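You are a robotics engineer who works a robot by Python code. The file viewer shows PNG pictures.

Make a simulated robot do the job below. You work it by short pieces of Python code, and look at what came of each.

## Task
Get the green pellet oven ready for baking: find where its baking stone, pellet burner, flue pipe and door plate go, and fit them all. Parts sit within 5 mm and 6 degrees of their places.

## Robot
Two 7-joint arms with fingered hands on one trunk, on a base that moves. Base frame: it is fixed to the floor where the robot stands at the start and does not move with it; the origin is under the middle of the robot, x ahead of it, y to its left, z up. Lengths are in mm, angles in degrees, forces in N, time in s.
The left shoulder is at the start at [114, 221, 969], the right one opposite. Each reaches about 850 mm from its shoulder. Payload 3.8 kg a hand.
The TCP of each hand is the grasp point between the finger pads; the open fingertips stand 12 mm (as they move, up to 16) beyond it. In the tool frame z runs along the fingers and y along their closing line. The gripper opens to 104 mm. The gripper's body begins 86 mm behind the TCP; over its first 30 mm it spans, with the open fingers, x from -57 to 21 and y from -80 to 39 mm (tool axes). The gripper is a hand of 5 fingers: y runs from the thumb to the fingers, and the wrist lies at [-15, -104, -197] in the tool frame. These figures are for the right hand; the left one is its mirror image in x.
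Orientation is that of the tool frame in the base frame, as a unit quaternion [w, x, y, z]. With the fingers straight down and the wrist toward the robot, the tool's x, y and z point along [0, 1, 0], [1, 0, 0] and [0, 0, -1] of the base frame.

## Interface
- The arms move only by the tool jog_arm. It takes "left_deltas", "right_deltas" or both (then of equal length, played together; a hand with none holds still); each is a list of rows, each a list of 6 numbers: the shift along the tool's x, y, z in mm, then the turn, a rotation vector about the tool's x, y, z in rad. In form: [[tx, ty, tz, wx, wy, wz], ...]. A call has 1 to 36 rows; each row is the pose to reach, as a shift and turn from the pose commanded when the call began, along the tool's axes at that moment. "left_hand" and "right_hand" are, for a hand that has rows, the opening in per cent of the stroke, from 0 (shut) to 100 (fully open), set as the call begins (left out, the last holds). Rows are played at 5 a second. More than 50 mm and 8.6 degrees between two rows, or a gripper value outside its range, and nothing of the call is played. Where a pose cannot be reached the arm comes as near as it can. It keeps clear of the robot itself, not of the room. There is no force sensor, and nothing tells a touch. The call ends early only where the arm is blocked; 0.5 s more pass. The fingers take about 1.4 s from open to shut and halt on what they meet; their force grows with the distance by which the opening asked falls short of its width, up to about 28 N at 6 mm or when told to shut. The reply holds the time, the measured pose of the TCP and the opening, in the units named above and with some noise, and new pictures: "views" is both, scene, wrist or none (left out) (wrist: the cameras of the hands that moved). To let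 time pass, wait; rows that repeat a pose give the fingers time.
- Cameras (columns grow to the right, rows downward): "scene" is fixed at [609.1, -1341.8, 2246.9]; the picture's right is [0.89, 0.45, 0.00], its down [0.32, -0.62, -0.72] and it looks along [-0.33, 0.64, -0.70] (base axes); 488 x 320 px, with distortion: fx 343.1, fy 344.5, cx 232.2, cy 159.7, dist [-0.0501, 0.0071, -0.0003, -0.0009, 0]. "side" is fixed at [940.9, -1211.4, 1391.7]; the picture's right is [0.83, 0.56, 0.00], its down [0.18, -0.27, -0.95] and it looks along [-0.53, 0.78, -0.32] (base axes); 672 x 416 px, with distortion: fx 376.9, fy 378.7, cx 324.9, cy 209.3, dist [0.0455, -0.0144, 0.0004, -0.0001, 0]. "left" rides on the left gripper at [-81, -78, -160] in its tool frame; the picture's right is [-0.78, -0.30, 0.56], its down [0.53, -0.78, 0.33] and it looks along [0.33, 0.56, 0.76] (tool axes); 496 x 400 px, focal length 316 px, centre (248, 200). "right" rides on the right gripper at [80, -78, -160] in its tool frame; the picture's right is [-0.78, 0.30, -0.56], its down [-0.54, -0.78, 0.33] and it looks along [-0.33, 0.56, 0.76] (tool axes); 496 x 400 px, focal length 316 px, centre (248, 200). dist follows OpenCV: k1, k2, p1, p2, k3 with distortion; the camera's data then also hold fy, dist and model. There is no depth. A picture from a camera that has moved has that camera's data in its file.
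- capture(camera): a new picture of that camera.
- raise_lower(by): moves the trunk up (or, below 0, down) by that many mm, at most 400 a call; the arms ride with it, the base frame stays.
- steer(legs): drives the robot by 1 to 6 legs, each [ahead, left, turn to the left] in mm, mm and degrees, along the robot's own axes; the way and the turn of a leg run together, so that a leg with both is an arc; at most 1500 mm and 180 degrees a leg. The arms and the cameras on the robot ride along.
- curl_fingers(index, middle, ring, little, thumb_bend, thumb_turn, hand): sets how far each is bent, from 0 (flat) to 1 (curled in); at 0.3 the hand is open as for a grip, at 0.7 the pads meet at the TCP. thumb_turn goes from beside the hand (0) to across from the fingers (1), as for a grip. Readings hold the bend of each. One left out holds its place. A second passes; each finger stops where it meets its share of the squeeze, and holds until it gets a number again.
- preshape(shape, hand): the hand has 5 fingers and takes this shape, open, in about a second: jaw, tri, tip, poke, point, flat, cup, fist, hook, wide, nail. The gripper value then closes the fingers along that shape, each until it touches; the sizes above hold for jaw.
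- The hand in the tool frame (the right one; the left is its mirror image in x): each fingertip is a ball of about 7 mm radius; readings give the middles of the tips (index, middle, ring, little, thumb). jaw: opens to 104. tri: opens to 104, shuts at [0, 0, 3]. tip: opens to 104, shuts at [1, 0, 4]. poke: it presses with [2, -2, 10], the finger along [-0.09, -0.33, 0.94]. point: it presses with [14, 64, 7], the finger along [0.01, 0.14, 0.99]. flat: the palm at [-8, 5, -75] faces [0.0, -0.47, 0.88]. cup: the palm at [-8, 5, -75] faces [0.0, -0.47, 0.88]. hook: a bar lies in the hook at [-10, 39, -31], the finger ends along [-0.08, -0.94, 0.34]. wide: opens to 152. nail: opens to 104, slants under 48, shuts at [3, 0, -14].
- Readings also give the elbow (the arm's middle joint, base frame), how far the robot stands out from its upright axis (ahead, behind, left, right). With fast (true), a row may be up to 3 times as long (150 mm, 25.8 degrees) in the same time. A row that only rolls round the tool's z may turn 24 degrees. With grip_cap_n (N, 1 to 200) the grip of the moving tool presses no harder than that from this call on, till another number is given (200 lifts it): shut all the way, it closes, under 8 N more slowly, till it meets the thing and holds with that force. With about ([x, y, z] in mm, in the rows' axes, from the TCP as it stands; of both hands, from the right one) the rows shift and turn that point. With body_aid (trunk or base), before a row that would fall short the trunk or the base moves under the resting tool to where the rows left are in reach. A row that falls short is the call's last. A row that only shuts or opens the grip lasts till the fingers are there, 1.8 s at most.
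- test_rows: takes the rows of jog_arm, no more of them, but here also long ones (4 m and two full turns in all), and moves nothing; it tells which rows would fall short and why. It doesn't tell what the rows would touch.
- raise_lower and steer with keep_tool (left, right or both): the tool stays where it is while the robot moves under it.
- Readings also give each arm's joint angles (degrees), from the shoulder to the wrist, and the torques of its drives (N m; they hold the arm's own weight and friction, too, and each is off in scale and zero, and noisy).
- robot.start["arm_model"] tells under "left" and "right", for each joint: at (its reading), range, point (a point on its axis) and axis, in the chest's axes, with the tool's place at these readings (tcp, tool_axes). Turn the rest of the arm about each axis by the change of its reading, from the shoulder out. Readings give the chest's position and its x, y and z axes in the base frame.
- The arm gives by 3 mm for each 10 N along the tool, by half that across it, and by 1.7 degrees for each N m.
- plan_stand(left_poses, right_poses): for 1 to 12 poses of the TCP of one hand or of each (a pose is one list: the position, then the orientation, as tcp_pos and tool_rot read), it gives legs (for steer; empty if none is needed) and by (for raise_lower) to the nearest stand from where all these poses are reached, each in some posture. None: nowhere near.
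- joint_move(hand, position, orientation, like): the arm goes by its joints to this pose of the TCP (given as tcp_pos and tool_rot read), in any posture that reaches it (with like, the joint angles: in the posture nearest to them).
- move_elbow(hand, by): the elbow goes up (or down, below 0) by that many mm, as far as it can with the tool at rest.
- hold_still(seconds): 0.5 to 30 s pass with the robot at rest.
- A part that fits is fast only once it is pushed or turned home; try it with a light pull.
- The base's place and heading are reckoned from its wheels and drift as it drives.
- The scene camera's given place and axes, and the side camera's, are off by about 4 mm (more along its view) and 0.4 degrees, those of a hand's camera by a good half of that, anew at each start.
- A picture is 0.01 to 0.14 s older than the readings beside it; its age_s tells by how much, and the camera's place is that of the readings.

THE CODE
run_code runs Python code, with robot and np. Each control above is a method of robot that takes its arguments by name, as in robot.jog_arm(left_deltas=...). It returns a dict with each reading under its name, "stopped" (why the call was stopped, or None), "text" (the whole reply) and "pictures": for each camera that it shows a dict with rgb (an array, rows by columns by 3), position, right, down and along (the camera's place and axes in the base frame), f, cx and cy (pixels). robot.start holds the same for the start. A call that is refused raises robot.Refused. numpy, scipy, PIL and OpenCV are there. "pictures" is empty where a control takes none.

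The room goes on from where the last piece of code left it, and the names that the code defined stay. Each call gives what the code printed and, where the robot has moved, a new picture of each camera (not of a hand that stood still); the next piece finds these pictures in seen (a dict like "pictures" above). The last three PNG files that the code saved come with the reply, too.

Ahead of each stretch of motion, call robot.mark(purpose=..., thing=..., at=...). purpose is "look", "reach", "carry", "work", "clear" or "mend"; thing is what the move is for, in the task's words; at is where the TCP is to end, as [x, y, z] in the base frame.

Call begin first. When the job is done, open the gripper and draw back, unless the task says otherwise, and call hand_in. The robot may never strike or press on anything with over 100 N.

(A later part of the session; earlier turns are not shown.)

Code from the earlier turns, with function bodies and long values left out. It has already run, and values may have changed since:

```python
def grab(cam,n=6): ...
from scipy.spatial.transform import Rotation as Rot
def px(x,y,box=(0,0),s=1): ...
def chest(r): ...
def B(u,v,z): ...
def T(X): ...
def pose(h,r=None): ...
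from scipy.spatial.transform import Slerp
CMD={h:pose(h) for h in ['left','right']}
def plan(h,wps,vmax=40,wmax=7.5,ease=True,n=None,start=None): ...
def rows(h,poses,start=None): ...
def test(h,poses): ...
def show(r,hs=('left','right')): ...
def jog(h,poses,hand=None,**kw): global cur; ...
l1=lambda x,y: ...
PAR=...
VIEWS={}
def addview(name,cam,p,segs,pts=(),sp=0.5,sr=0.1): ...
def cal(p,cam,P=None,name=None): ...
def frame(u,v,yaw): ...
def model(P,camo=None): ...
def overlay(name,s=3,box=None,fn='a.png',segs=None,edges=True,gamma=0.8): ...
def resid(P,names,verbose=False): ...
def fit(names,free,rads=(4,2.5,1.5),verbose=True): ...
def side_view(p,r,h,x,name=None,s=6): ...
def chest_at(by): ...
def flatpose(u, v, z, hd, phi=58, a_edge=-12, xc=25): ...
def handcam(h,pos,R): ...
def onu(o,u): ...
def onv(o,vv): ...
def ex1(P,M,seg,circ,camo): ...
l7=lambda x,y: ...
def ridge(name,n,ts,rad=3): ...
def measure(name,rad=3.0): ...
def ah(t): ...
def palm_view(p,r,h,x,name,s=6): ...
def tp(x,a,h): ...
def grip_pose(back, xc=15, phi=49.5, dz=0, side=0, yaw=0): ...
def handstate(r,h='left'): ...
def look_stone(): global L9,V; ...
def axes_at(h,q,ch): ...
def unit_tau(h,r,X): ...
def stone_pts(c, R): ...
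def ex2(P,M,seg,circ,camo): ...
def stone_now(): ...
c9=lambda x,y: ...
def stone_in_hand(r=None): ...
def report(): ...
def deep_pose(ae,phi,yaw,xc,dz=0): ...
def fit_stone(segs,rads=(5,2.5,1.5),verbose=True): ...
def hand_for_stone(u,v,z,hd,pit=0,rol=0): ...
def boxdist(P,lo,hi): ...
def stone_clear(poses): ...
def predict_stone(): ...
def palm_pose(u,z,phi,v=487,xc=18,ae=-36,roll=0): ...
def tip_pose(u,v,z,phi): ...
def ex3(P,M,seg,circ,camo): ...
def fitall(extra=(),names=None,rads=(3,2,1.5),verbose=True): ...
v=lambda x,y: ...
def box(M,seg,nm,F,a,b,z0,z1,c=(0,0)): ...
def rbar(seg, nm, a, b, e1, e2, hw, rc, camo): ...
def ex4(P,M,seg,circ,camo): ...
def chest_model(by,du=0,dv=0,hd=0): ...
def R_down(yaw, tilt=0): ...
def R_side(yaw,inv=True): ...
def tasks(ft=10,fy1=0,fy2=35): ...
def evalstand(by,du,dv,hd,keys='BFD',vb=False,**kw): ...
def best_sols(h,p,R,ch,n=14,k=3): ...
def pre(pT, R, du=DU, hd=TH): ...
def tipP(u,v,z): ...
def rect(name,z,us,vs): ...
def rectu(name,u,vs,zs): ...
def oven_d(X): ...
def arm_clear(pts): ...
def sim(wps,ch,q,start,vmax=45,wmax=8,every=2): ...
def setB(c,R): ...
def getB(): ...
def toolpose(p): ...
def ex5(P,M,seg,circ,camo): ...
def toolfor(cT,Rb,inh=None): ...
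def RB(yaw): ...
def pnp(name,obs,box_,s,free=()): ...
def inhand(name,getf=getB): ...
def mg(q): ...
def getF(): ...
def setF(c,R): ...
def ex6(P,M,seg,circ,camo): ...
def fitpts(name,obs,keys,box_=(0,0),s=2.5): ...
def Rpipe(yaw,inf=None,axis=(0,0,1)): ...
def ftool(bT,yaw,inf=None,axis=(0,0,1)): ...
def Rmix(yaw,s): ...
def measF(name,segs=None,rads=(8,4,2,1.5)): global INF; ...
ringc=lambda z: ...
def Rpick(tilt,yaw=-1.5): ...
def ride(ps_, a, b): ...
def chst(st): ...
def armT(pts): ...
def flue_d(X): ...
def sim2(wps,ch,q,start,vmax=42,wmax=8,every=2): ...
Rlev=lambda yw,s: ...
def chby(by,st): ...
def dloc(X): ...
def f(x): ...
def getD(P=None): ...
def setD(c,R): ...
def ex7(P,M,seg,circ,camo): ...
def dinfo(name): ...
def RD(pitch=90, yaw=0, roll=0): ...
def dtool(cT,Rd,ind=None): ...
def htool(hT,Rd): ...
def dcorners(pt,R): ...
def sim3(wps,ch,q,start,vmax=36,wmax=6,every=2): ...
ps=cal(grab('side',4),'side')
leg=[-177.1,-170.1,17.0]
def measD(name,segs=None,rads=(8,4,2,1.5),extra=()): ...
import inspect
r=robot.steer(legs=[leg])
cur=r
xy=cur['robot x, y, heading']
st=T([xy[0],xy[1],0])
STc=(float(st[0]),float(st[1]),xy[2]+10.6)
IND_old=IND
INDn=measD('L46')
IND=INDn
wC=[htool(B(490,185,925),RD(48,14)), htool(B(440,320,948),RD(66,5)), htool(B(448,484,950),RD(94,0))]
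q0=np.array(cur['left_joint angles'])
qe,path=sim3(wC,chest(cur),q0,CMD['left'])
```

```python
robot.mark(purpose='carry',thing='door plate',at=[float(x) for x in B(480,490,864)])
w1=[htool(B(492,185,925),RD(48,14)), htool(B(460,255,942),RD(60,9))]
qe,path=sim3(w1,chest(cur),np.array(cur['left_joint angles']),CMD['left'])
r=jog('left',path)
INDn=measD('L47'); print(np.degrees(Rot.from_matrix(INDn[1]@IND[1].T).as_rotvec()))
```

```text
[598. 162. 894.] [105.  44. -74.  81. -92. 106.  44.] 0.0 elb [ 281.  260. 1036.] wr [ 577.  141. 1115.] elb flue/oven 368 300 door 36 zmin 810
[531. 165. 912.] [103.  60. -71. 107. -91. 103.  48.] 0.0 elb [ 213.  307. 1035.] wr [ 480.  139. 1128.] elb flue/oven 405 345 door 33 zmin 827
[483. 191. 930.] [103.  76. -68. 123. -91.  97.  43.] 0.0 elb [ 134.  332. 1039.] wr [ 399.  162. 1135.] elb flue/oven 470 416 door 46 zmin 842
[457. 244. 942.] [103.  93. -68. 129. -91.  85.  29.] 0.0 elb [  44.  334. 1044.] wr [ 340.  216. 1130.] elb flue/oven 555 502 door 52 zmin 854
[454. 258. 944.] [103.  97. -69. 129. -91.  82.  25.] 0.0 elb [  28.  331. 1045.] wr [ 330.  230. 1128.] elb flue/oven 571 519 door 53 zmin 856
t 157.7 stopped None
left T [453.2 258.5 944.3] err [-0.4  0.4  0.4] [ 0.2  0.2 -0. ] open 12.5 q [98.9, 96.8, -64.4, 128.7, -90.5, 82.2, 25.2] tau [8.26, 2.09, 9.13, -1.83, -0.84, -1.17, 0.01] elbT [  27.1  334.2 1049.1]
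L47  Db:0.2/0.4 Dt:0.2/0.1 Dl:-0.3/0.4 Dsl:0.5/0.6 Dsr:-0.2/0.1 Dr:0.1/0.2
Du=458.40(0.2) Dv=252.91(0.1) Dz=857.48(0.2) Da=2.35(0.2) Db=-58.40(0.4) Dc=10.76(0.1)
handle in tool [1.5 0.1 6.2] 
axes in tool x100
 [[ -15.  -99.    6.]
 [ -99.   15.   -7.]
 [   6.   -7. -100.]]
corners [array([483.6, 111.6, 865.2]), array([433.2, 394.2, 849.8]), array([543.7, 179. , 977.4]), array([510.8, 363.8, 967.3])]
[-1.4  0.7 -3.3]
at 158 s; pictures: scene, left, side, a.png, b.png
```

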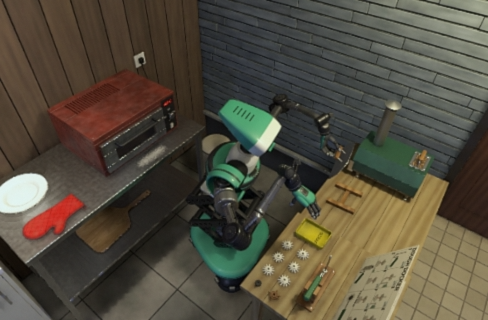

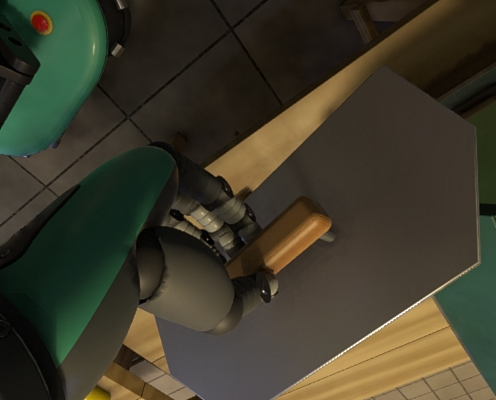

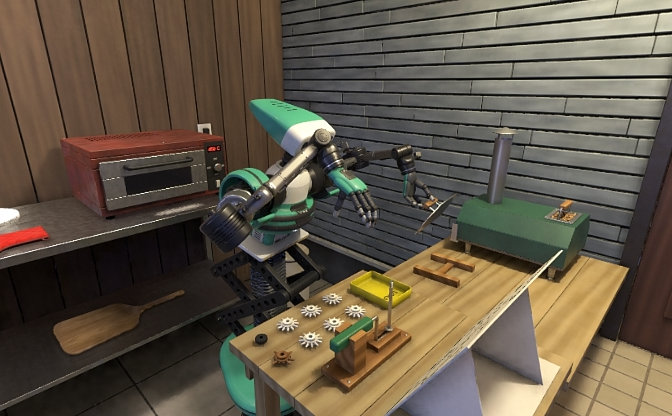

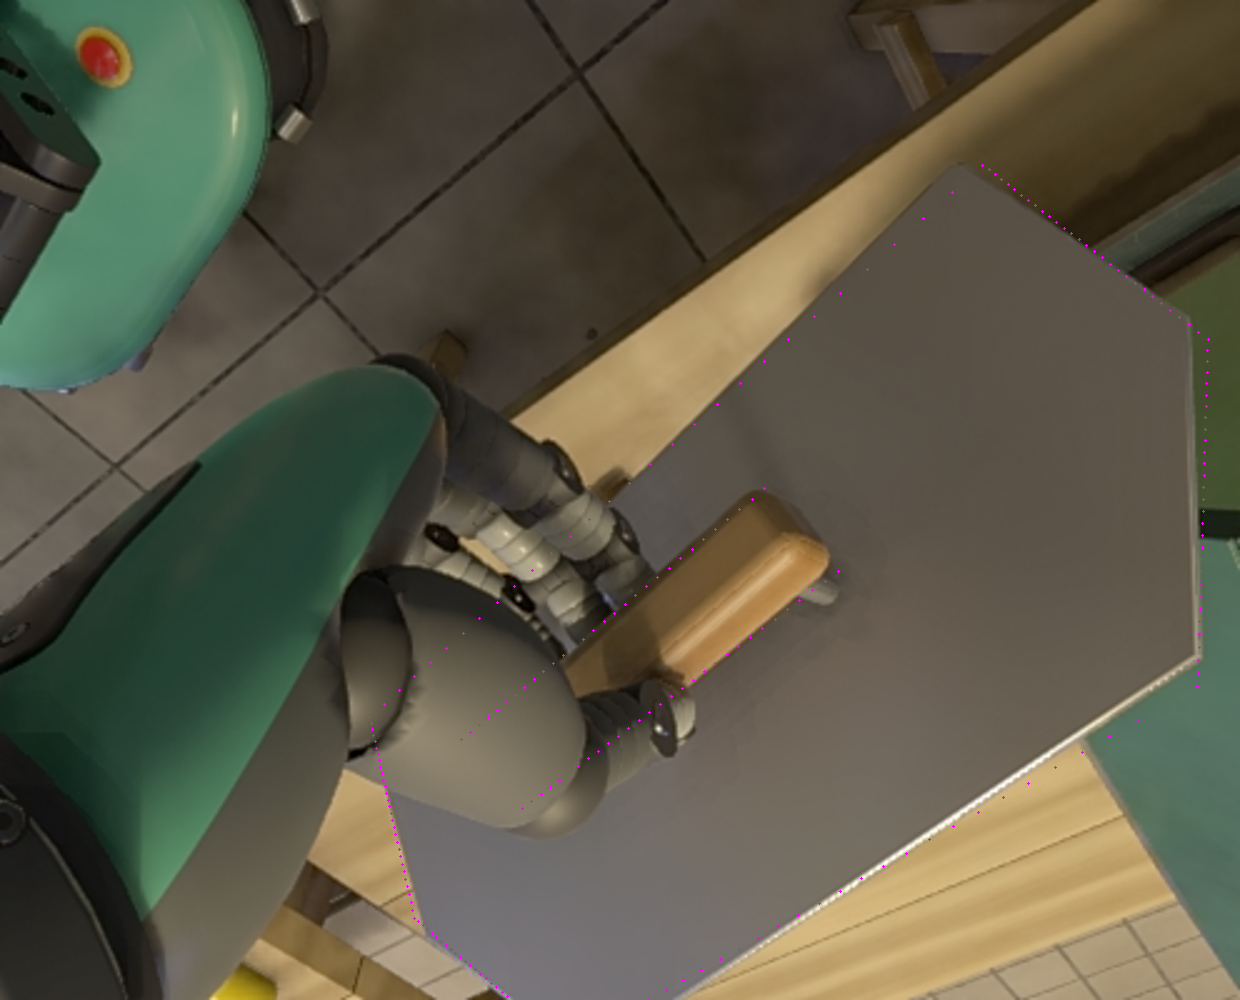

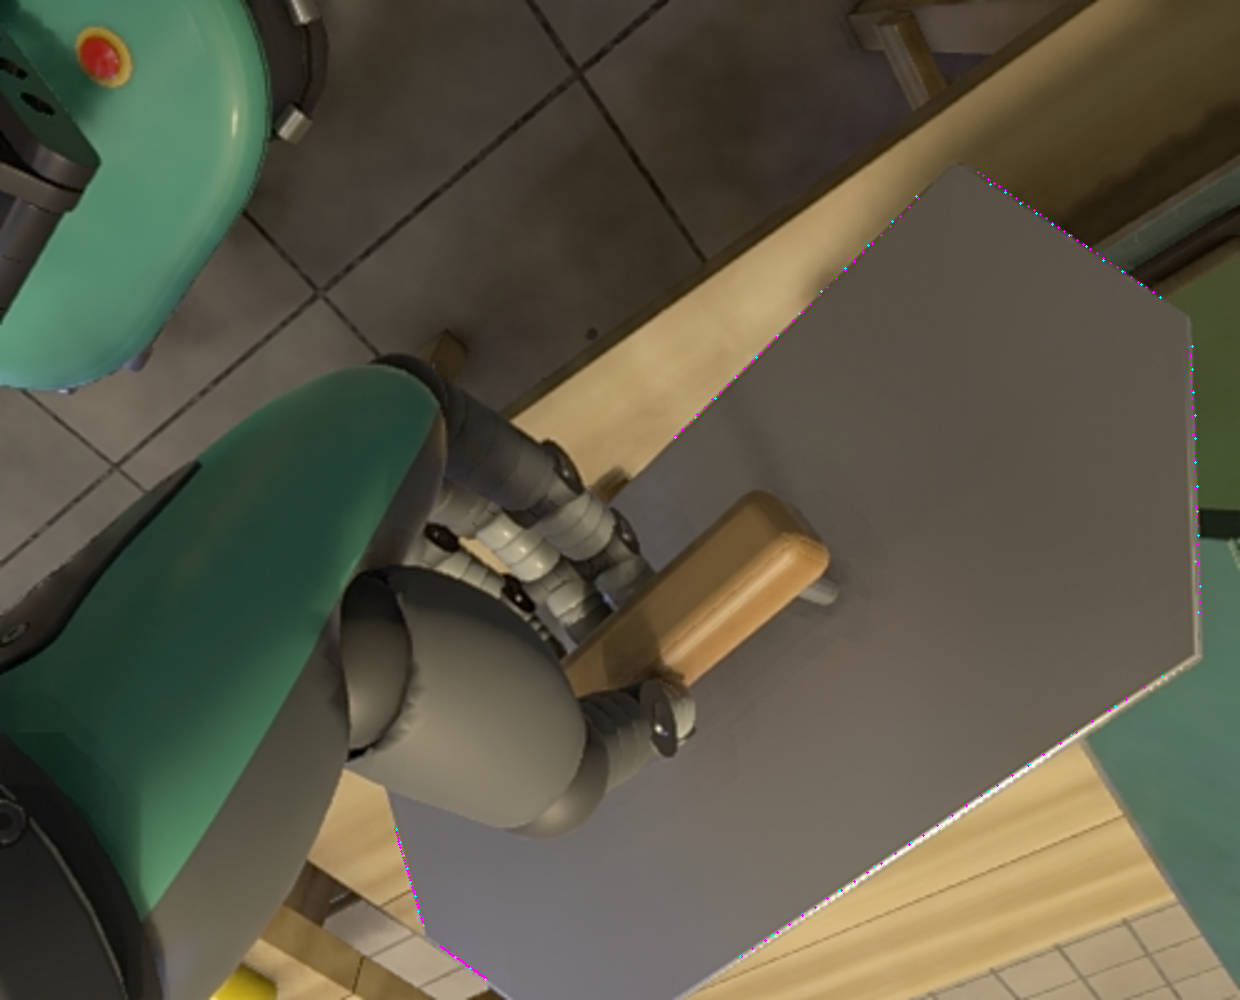

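```python
IND=INDn
w2=[htool(B(446,370,950),RD(76,4)), htool(B(456,486,948),RD(95,0))]
qe,path=sim3(w2,chest(cur),np.array(cur['left_joint angles']),CMD['left'],vmax=40,wmax=6.5)
t_=robot.test_rows(left_deltas=rows('left',path))['text']; print(t_)
if t_.startswith('every row'):
    r=jog('left',path)
    INDn=measD('L48'); print(np.degrees(Rot.from_matrix(INDn[1]@IND[1].T).as_rotvec()))
```

```text
[451. 271. 945.] [ 99. 100. -65. 129. -91.  79.  22.] 0.0 elb [  13.  328. 1048.] wr [ 321.  243. 1125.] elb flue/oven 587 534 door 47 zmin 850
[441. 336. 949.] [100. 112. -72. 126. -89.  62.   5.] 0.0 elb [ -44.  308. 1051.] wr [ 281.  307. 1103.] elb flue/oven 647 593 door 52 zmin 862
[436. 409. 950.] [105. 117. -83. 116. -81.  46. -19.] 0.0 elb [ -68.  295. 1040.] wr [ 247.  385. 1066.] elb flue/oven 674 616 door 51 zmin 871
[445. 474. 946.] [114. 114. -96. 101. -63.  38. -45.] 0.0 elb [ -54.  303. 1017.] wr [ 237.  457. 1026.] elb flue/oven 658 597 door 29 zmin 877
[448. 487. 945.] [117. 113. -99.  97. -59.  37. -51.] 0.0 elb [ -48.  306. 1012.] wr [ 237.  472. 1017.] elb flue/oven 651 590 door 24 zmin 878
every row is in reach
left fingertips at the last pose, as now bent (base frame): [[536.0, 400.0, 934.0], [532.0, 386.0, 932.0], [525.0, 371.0, 931.0], [510.0, 360.0, 928.0], [529.0, 393.0, 963.0]]
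t 160.4 stopped None
left T [447.7 486.9 945. ] err [-0.2 -0.4 -0.2] [0.2 0.1 0.2] open 12.4 q [113.8, 113.3, -96.7, 98.2, -58.0, 36.2, -50.7] tau [6.1, -3.75, 11.77, -0.29, 1.14, -1.9, -0.01] elbT [ -48.5  304.8 1016.5]
L48  Db:0.0/0.2 Dt:0.0/0.7 Dl:0.0/0.2 Dsl:-0.0/0.4 Dsr:-0.1/0.3 Dr:0.0/0.4
Du=500.12(0.3) Dv=484.35(0.1) Dz=875.44(0.1) Da=1.10(0.2) Db=-93.88(0.4) Dc=-0.91(0.1)
handle in tool [ 2.2 -1.1  6.1] 
axes in tool x100
 [[-13. -99.   8.]
 [-99.  12.  -7.]
 [  6.  -8. -99.]]
corners [array([500.5, 340.6, 872.3]), array([499.7, 628. , 878.6]), array([ 491.2,  387.3, 1008.2]), array([ 490.7,  575.3, 1012.4])]
[-1.2  0.2  1.2]
at 160 s; pictures: scene, left, side, a.png, b.png
```

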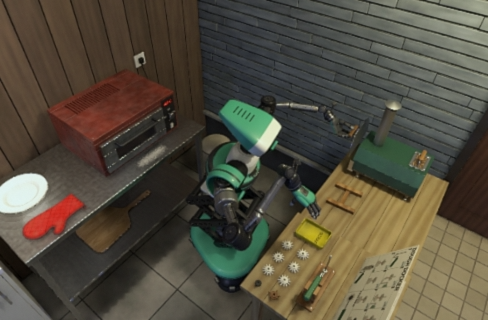

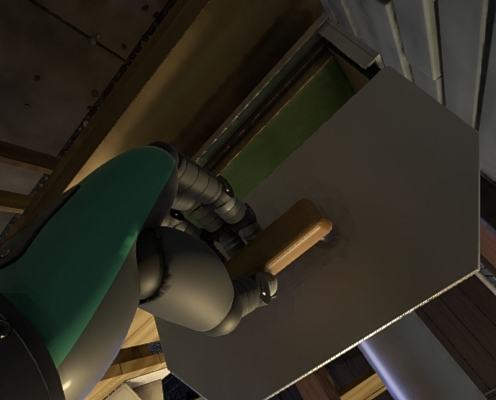

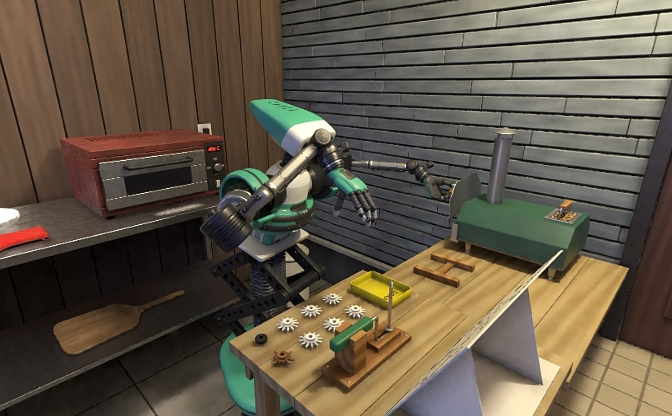

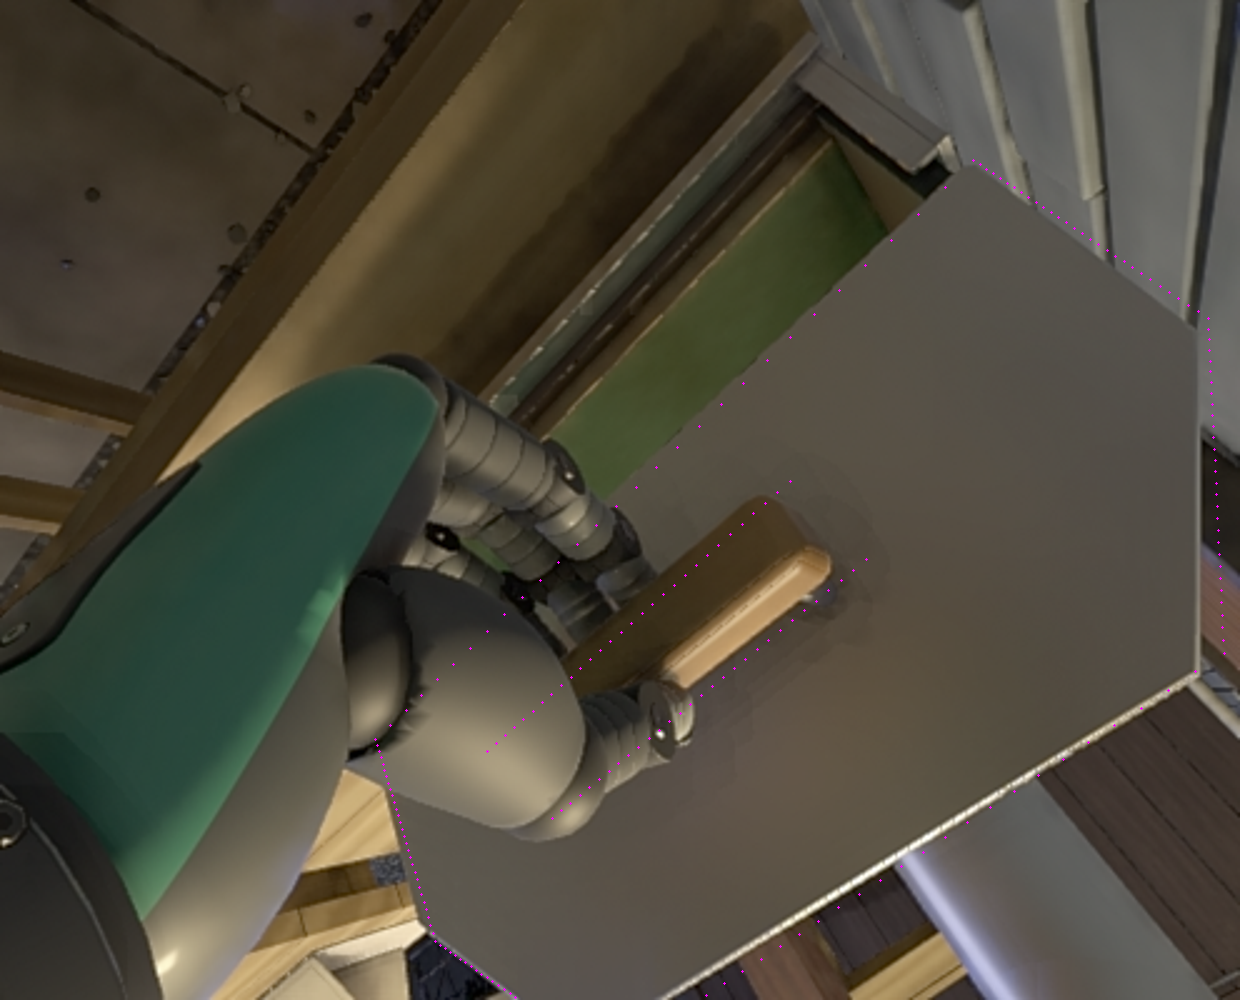

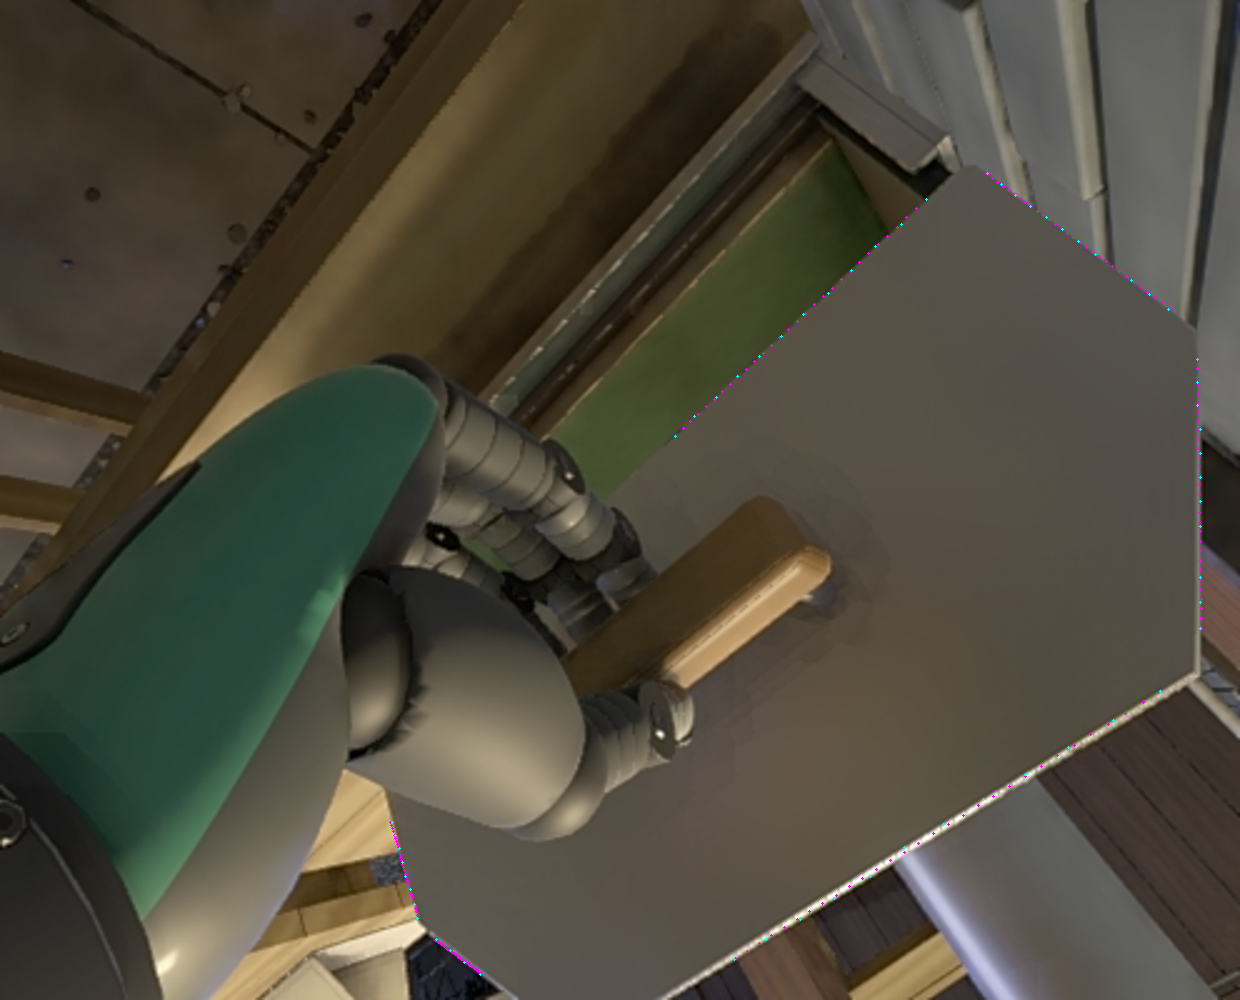

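```python
IND=INDn
print({k:round(v,2) for k,v in PAR.items() if '_' not in k})
overlay('L48',s=7,box=(270,0,420,130),fn='a.png',gamma=0.55,edges=False,segs=['bil','bol','btl','sillt','sillb','ffront','osnl'])
overlay('L48',s=7,box=(270,0,420,130),fn='b.png',gamma=0.55,edges=False,segs=['Db'])
```

```text
{'zt': 739.21, 'ue': 450.43, 'ty': -0.11, 'su': 593.89, 'sv': 149.36, 'sy': 4.53, 'sL': 249.21, 'sW': 262.74, 'sz': 776.76, 'st': 11.31, 'ou': 530.19, 'ov': 485.94, 'oy': -0.12, 'oL': 379.14, 'ot': 95.17, 'ow': 145.74, 'oz': 928.97, 'ozs': 868.79, 'ozb': 790, 'h0': 285.21, 'h1': 353.56, 'hw': 59.2, 'cu': 78.75, 'cr': 26.8, 'ci': 22.44, 'cz': 959.63, 'du': 815.5, 'dv': 170.27, 'dy': -1.62, 'dw': 143.74, 'dh1': 78.23, 'dh2': 135.18, 'dt': 94.02, 'dz': 742.37, 'bu': 607.35, 'bv': -54.87, 'by': -0.1, 'bL': 139.56, 'bW': 85.31, 'bz': 819.18, 'fu': 825.88, 'fv': -69.17, 'fr': 29.82, 'fcr': 42.51, 'fcz': 1012.07, 'ftip': 1028, 'left0': 0.28, 'left1': 0.73, 'left2': 0.41, 'left3': -0.16, 'left4': 0.23, 'left5': 0.04, 'right0': 1.59, 'right1': 0.29, 'right2': -2.55, 'right3': 0.0, 'right4': -0.28, 'right5': 0.1, 'scene0': 0.27, 'scene1': 2.36, 'scene2': -1.35, 'scene3': 0.23, 'scene4': 0.11, 'scene5': 0.03, 'side0': 0.91, 'side1': 1.69, 'side2': -0.06, 'side3': 0.12, 'side4': 0.03, 'side5': 0.04, 'iw': 135.55, 'zf': 798.89, 'zs': 790.58, 'stp': 256.75, 'su0': -14.41, 'zsb': 782.31, 'bo': 151.65, 'bi': 136.26, 'zbt': 854.93, 'it': 85.6, 'iz': 921.78, 'izs': 864.57, 'lipt': 3.0, 'bu1': 8, 'czz': 0, 'Su': 660.49, 'Sv': 488.51, 'Sz': 804.49, 'Sy': 0.25, 'Sp': 0, 'Sr': 0, 'bf': -9.73, 'bwall': 369, 'zst': 820.7, 'bbL': 115.6, 'bbW': 64.82, 'bft': 4, 'bhz': 860.81, 'bhw': 10.73, 'bhl': 85, 'dhu': 73.7, 'dhz': np.float64(784.09), 'dhw': np.float64(10.52), 'dhl': 108, 'dth': 3.5, 'Bu':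 849.5, 'Bv': 486.4, 'Bz': 932.7, 'By': 89.7, 'Bp': 0.0, 'Br': 0.0, 'Kd': 78.0, 'KiL': 110.0, 'KiW': 57.0, 'Khz': 41.3, 'Fu': 609.3, 'Fv': 486, 'Fz': 929, 'Fa': 0, 'Fb': 0, 'Du': 500.12, 'Dv': 484.35, 'Dz': 875.44, 'Da': 1.1, 'Db': -93.88, 'Dc': -0.91}
at 160 s; pictures: a.png, b.png
```

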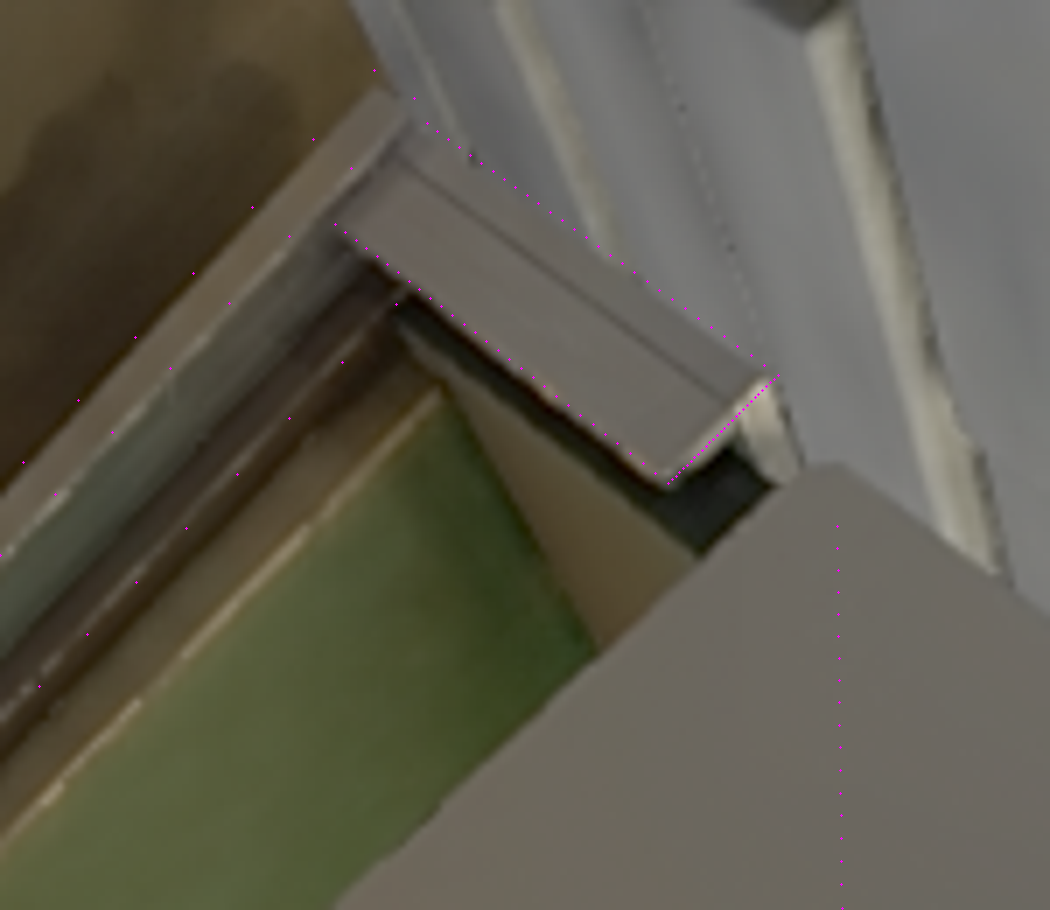

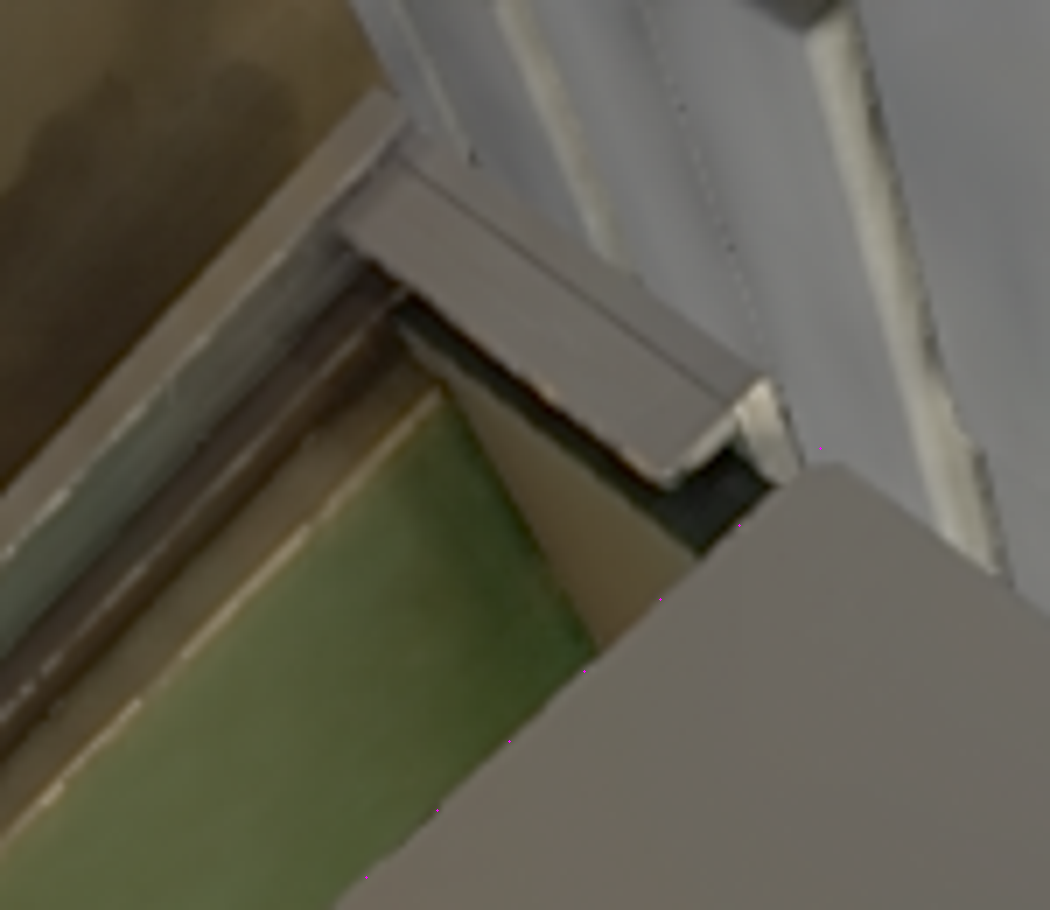

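```python
pL=cal(VIEWS['L48']['p'],'left',name='L48')
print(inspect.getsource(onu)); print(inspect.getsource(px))
for nm,xy in dict(inner_top=(655,476),seam_top=(733,402),outer_top=(765,372),inner_bot=(332,224),seam_bot=(392,152)).items():
    q=px(*xy,(270,0),7)
    print(nm,[T(onu(pL,q,u)).round(1) for u in (518.5,520.5,522.5)])
print('cam',T(pL['position']))
ps=grab('side',24); addview('S48','side',ps,['Dr','Dsr','Dt','Dsl'])
overlay('S48',s=10,box=(430,160,530,260),fn='a.png',gamma=0.6,edges=False,segs=['Dr','Dsr','Dt','Dsl','Dl','Db','bor','btr','osnr','otn'])
overlay('S48',s=10,box=(430,160,530,260),fn='b.png',gamma=0.6,edges=False,segs=['otf'])
```

```text
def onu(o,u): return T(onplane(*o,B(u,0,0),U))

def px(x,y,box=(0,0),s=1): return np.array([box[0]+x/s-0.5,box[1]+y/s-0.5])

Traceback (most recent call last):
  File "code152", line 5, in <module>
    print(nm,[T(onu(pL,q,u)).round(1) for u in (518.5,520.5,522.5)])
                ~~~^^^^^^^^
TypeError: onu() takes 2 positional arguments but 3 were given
at 160 s; pictures: none, as the robot has not moved
```

```python
def rayu(p,q,u):
    d=np.array(p['along'])+(q[0]-p['cx'])/p['f']*np.array(p['right'])+(q[1]-p['cy'])/p['f']*np.array(p['down'])
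    o=T(p['position']); d=T(d); return o+d*(u-o[0])/d[0]
for nm,xy in dict(inner_top=(655,476),seam_top=(733,402),outer_top=(765,372),inner_bot=(332,224),seam_bot=(392,152)).items():
    q=px(*xy,(270,0),7)
    print(nm,[rayu(pL,q,u).round(1) for u in (518.5,520.5,522.5)])
print('cam',T(pL['position']))
ps=grab('side',24); addview('S48','side',ps,['Dr','Dsr','Dt','Dsl'])
overlay('S48',s=10,box=(430,160,530,260),fn='a.png',gamma=0.6,edges=False,segs=['Dr','Dsr','Dt','Dsl','Dl','Db','bor','btr','osnr','otn'])
overlay('S48',s=10,box=(430,160,530,260),fn='b.png',gamma=0.6,edges=False,segs=['otf'])
```

```text
inner_top [array([518.5, 621.4, 854.4]), array([520.5, 621.9, 853. ]), array([522.5, 622.4, 851.7])]
seam_top [array([518.5, 632.1, 854.7]), array([520.5, 632.7, 853.4]), array([522.5, 633.3, 852. ])]
outer_top [array([518.5, 636.4, 854.9]), array([520.5, 637. , 853.5]), array([522.5, 637.6, 852.2])]
inner_bot [array([518.5, 621.4, 792.2]), array([520.5, 621.9, 790.3]), array([522.5, 622.4, 788.5])]
seam_bot [array([518.5, 632.1, 791.5]), array([520.5, 632.6, 789.6]), array([522.5, 633.2, 787.8])]
cam [ 283.6  565.  1010.6]
at 160 s; pictures: a.png, b.png
```

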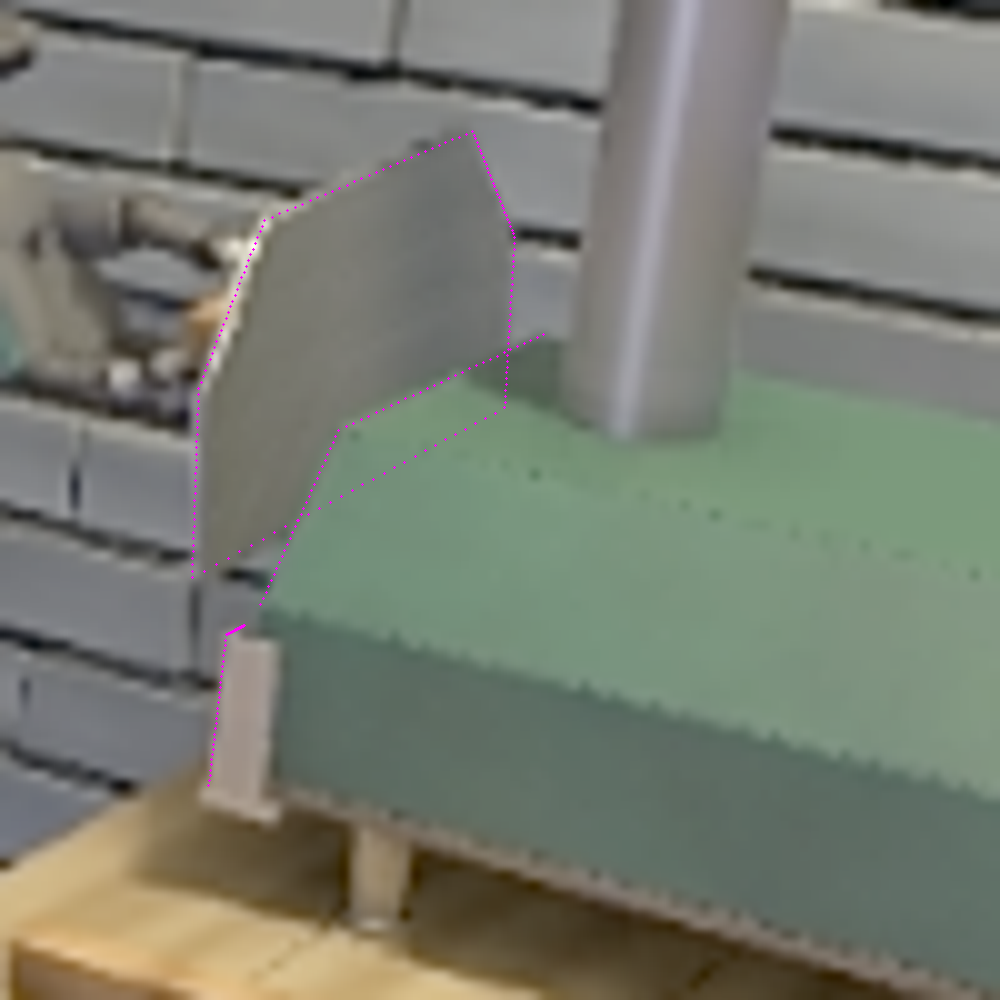

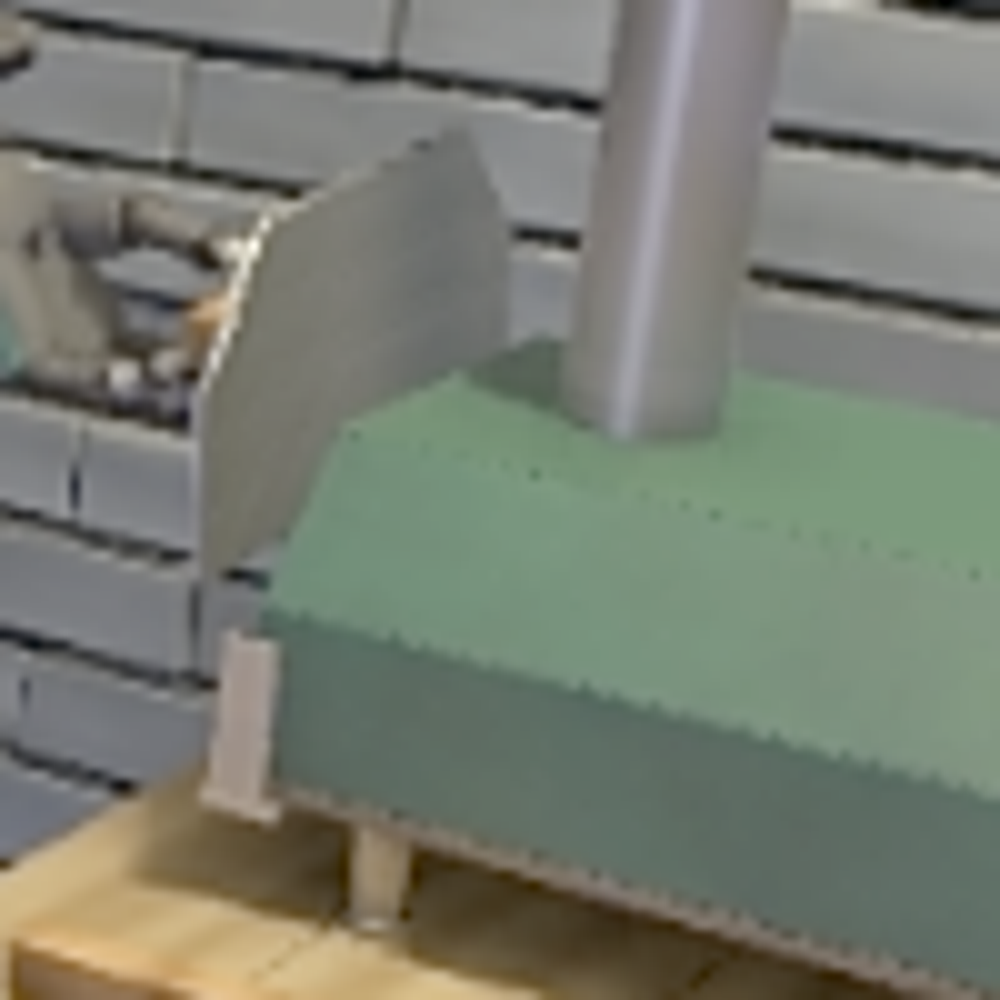

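```python
np.set_printoptions(precision=1,suppress=True)
w3=[dtool(B(526.8,485.6,865),RD(93,0))]
path=plan('left',w3,vmax=12,wmax=3); print(len(path))
r=jog('left',path)
INDn=measD('L49',extra=['bil','bol','btl','sillt']); print(np.degrees(Rot.from_matrix(INDn[1]@IND[1].T).as_rotvec()))
overlay('L49',s=7,box=(290,0,440,130),fn='a.png',gamma=0.55,edges=False,segs=['bil','bol','btl','sillt','Db','Dl'])
ps=grab('side',24); addview('S49','side',ps,['Dr','Dsr','Dt','Dsl'])
overlay('S49',s=10,box=(430,160,530,260),fn='c.png',gamma=0.6,edges=False,segs=['Dr','Dsr','Dt','Dsl','Dl','bor','btr'])
```

```text
5
t 161.8 stopped None
left T [474.5 488.6 934.1] err [-1.2 -1.6 -1.4] [0.1 0.1 0.2] open 12.2 q [112.7, 107.9, -97.5, 94.1, -57.1, 35.1, -49.6] tau [6.77, -2.33, 11.97, 0.43, 0.96, -1.81, 0.02] elbT [ -23.2  314.7 1019.3]
L49  Db:0.1/0.2 Dt:0.1/0.3 Dl:-0.1/0.1 Dsl:0.3/0.4 Dsr:-0.1/0.2 Dr:0.1/0.6
Du=525.31(0.3) Dv=483.69(0.1) Dz=866.14(0.1) Da=-0.00(0.2) Db=-92.61(0.4) Dc=-0.25(0.1)
handle in tool [ 3.6 -1.7  5.3] 
axes in tool x100
 [[-13. -99.   8.]
 [-99.  12.  -6.]
 [  5.  -9. -99.]]
corners [array([524.9, 340. , 865.7]), array([525.7, 627.4, 866.5]), array([ 518.9,  389.3, 1000.9]), array([ 519.4,  577.3, 1001.4])]
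[-0.4  0.2  0.1]
at 162 s; pictures: scene, left, side, b.png, a.png, c.png
```

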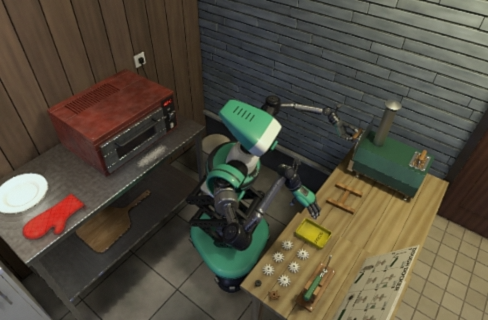

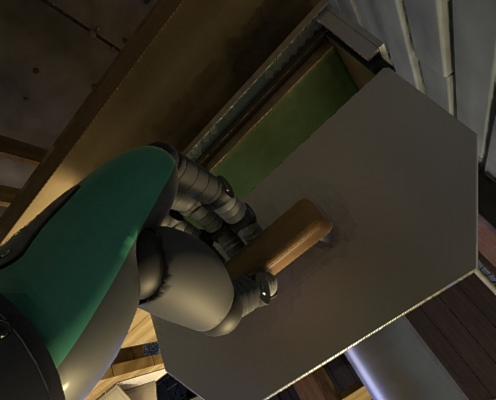

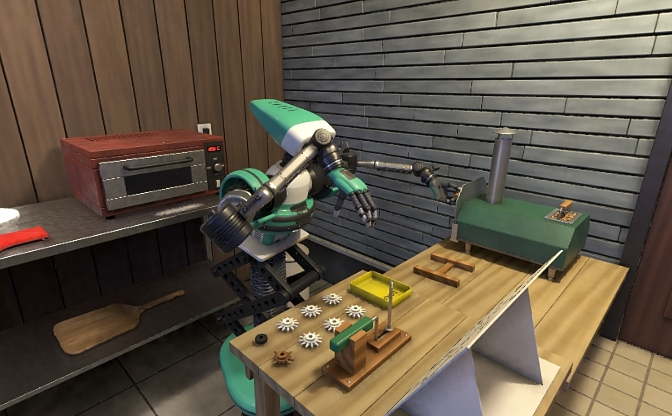

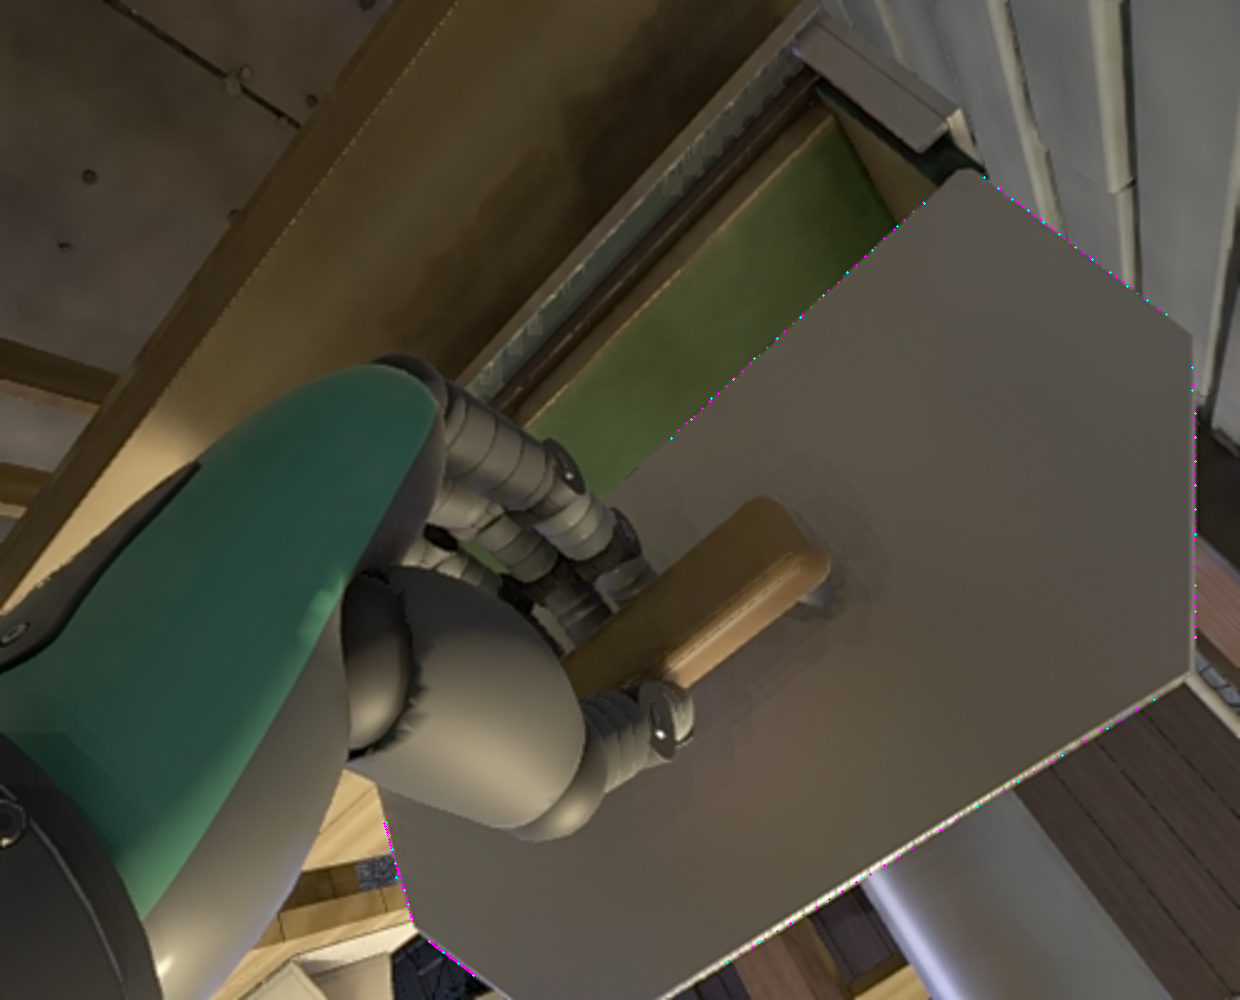

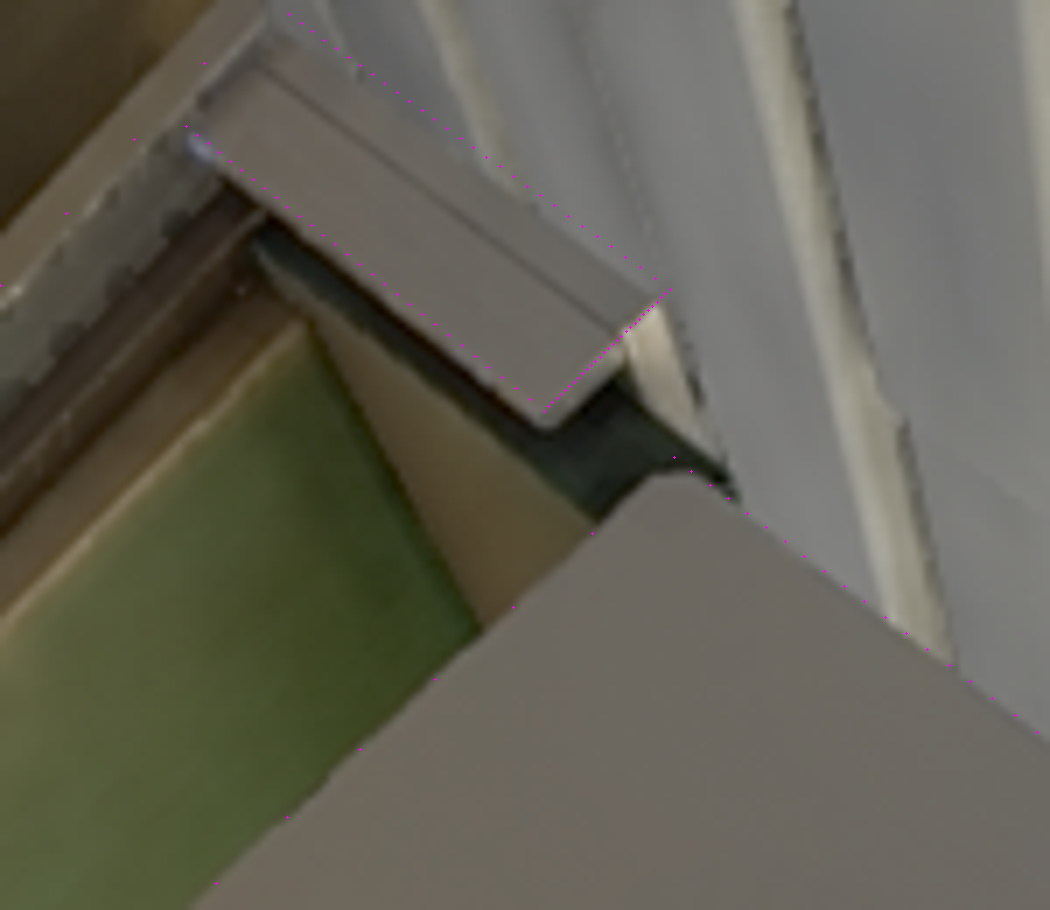

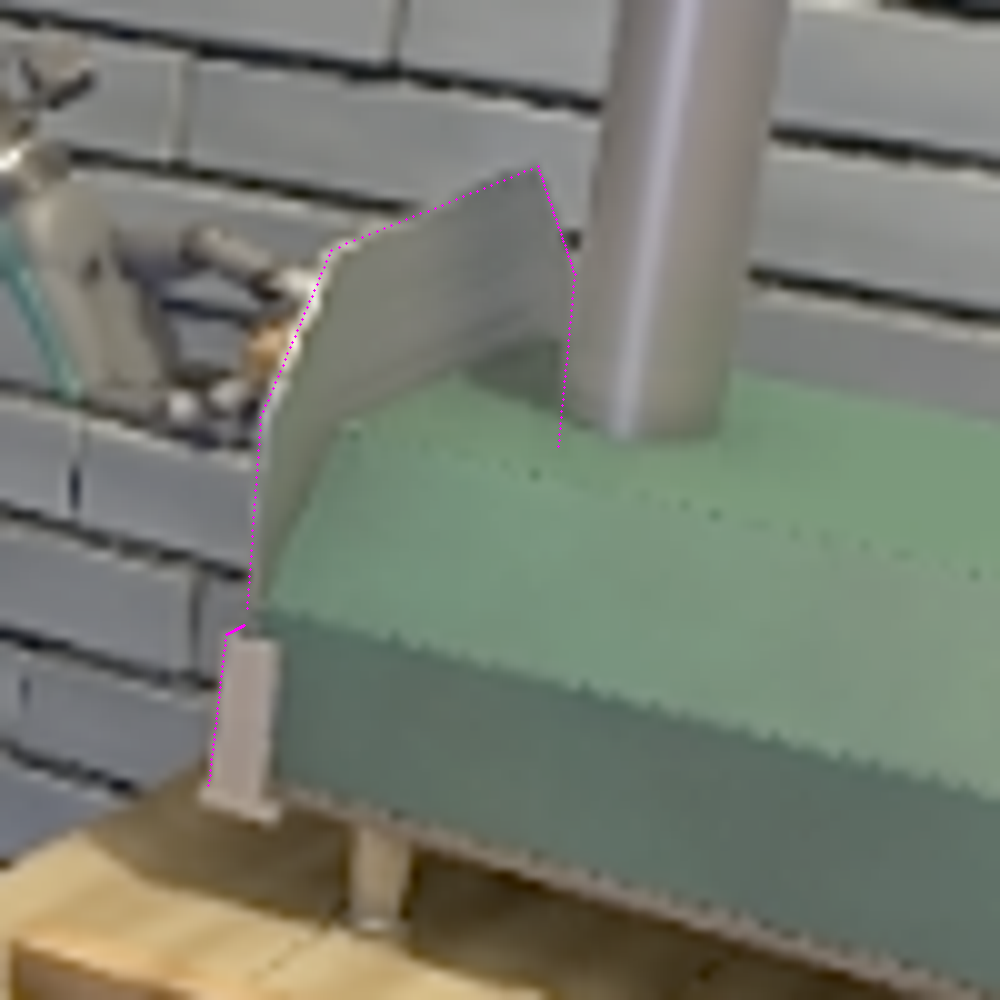

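```python
pL=cal(VIEWS['L49']['p'],'left',name='L49')
for nm,xy in dict(inner_top=(538,420),seam_top=(618,337),outer_top=(658,300)).items():
    print(nm,[rayu(pL,px(*xy,(290,0),7),u).round(1) for u in (518.5,520.5)])
print('oven edge',rayu(pL,px(720,470,(290,0),7),529).round(1))
# keep the commanded-frame in-hand pose from the previous view, averaged with this one in rotation
IND=(IND[0],Slerp([0,1],Rot.from_matrix([IND[1],INDn[1]]))(0.6).as_matrix())
w4=[dtool(B(527.8,486.0,858),RD(92.7,0)),dtool(B(527.8,486.0,848),RD(92.2,0))]
path=plan('left',w4,vmax=7,wmax=3); print(len(path))
r=jog('left',path)
INDn=measD('L50',extra=['bil','bol','btl','sillt']); print(np.degrees(Rot.from_matrix(INDn[1]@IND[1].T).as_rotvec()))
overlay('L50',s=7,box=(290,0,440,130),fn='a.png',gamma=0.55,edges=False,segs=['bil','bol','btl','sillt','Db','Dl'])
ps=grab('side',24); addview('S50','side',ps,['Dr','Dsr','Dt','Dsl'])
overlay('S50',s=10,box=(430,160,530,260),fn='c.png',gamma=0.6,edges=False,segs=['Dt','Dsl','Dl'])
```

```text
inner_top [array([518.5, 620.7, 856.8]), array([520.5, 621.2, 855.3])]
seam_top [array([518.5, 630.8, 856.3]), array([520.5, 631.4, 854.8])]
outer_top [array([518.5, 635.5, 856.4]), array([520.5, 636.1, 855. ])]
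oven edge [529.  630.  869.3]
5
t 163.2 stopped None
left T [474.9 490.1 920.1] err [-2.4 -0.5  1.1] [ 0.1 -0.2  0.2] open 12.1 q [112.5, 107.3, -99.7, 93.4, -55.3, 33.4, -51.8] tau [6.49, -4.81, 10.28, 1.98, 1.15, -1.0, -0.17] elbT [ -21.1  317.9 1022.7]
L50  Db:0.1/0.3 Dt:-0.0/0.6 Dl:-0.1/0.3 Dsl:0.3/0.7 Dsr:-0.0/0.2 Dr:0.1/0.5
Du=525.18(0.3) Dv=485.23(0.1) Dz=850.60(0.1) Da=-1.12(0.2) Db=-92.35(0.4) Dc=1.11(0.1)
handle in tool [ 3.4 -1.8  5.1] 
axes in tool x100
 [[-15. -99.   8.]
 [-99.  15.  -7.]
 [  5.  -9. -99.]]
corners [array([525.1, 341.5, 854.1]), array([525.3, 628.9, 847.1]), array([519.6, 394.6, 987.9]), array([519.7, 582.6, 983.3])]
[ 0.2 -0.2 -1.4]
at 163 s; pictures: scene, left, side, b.png, a.png, c.png
```

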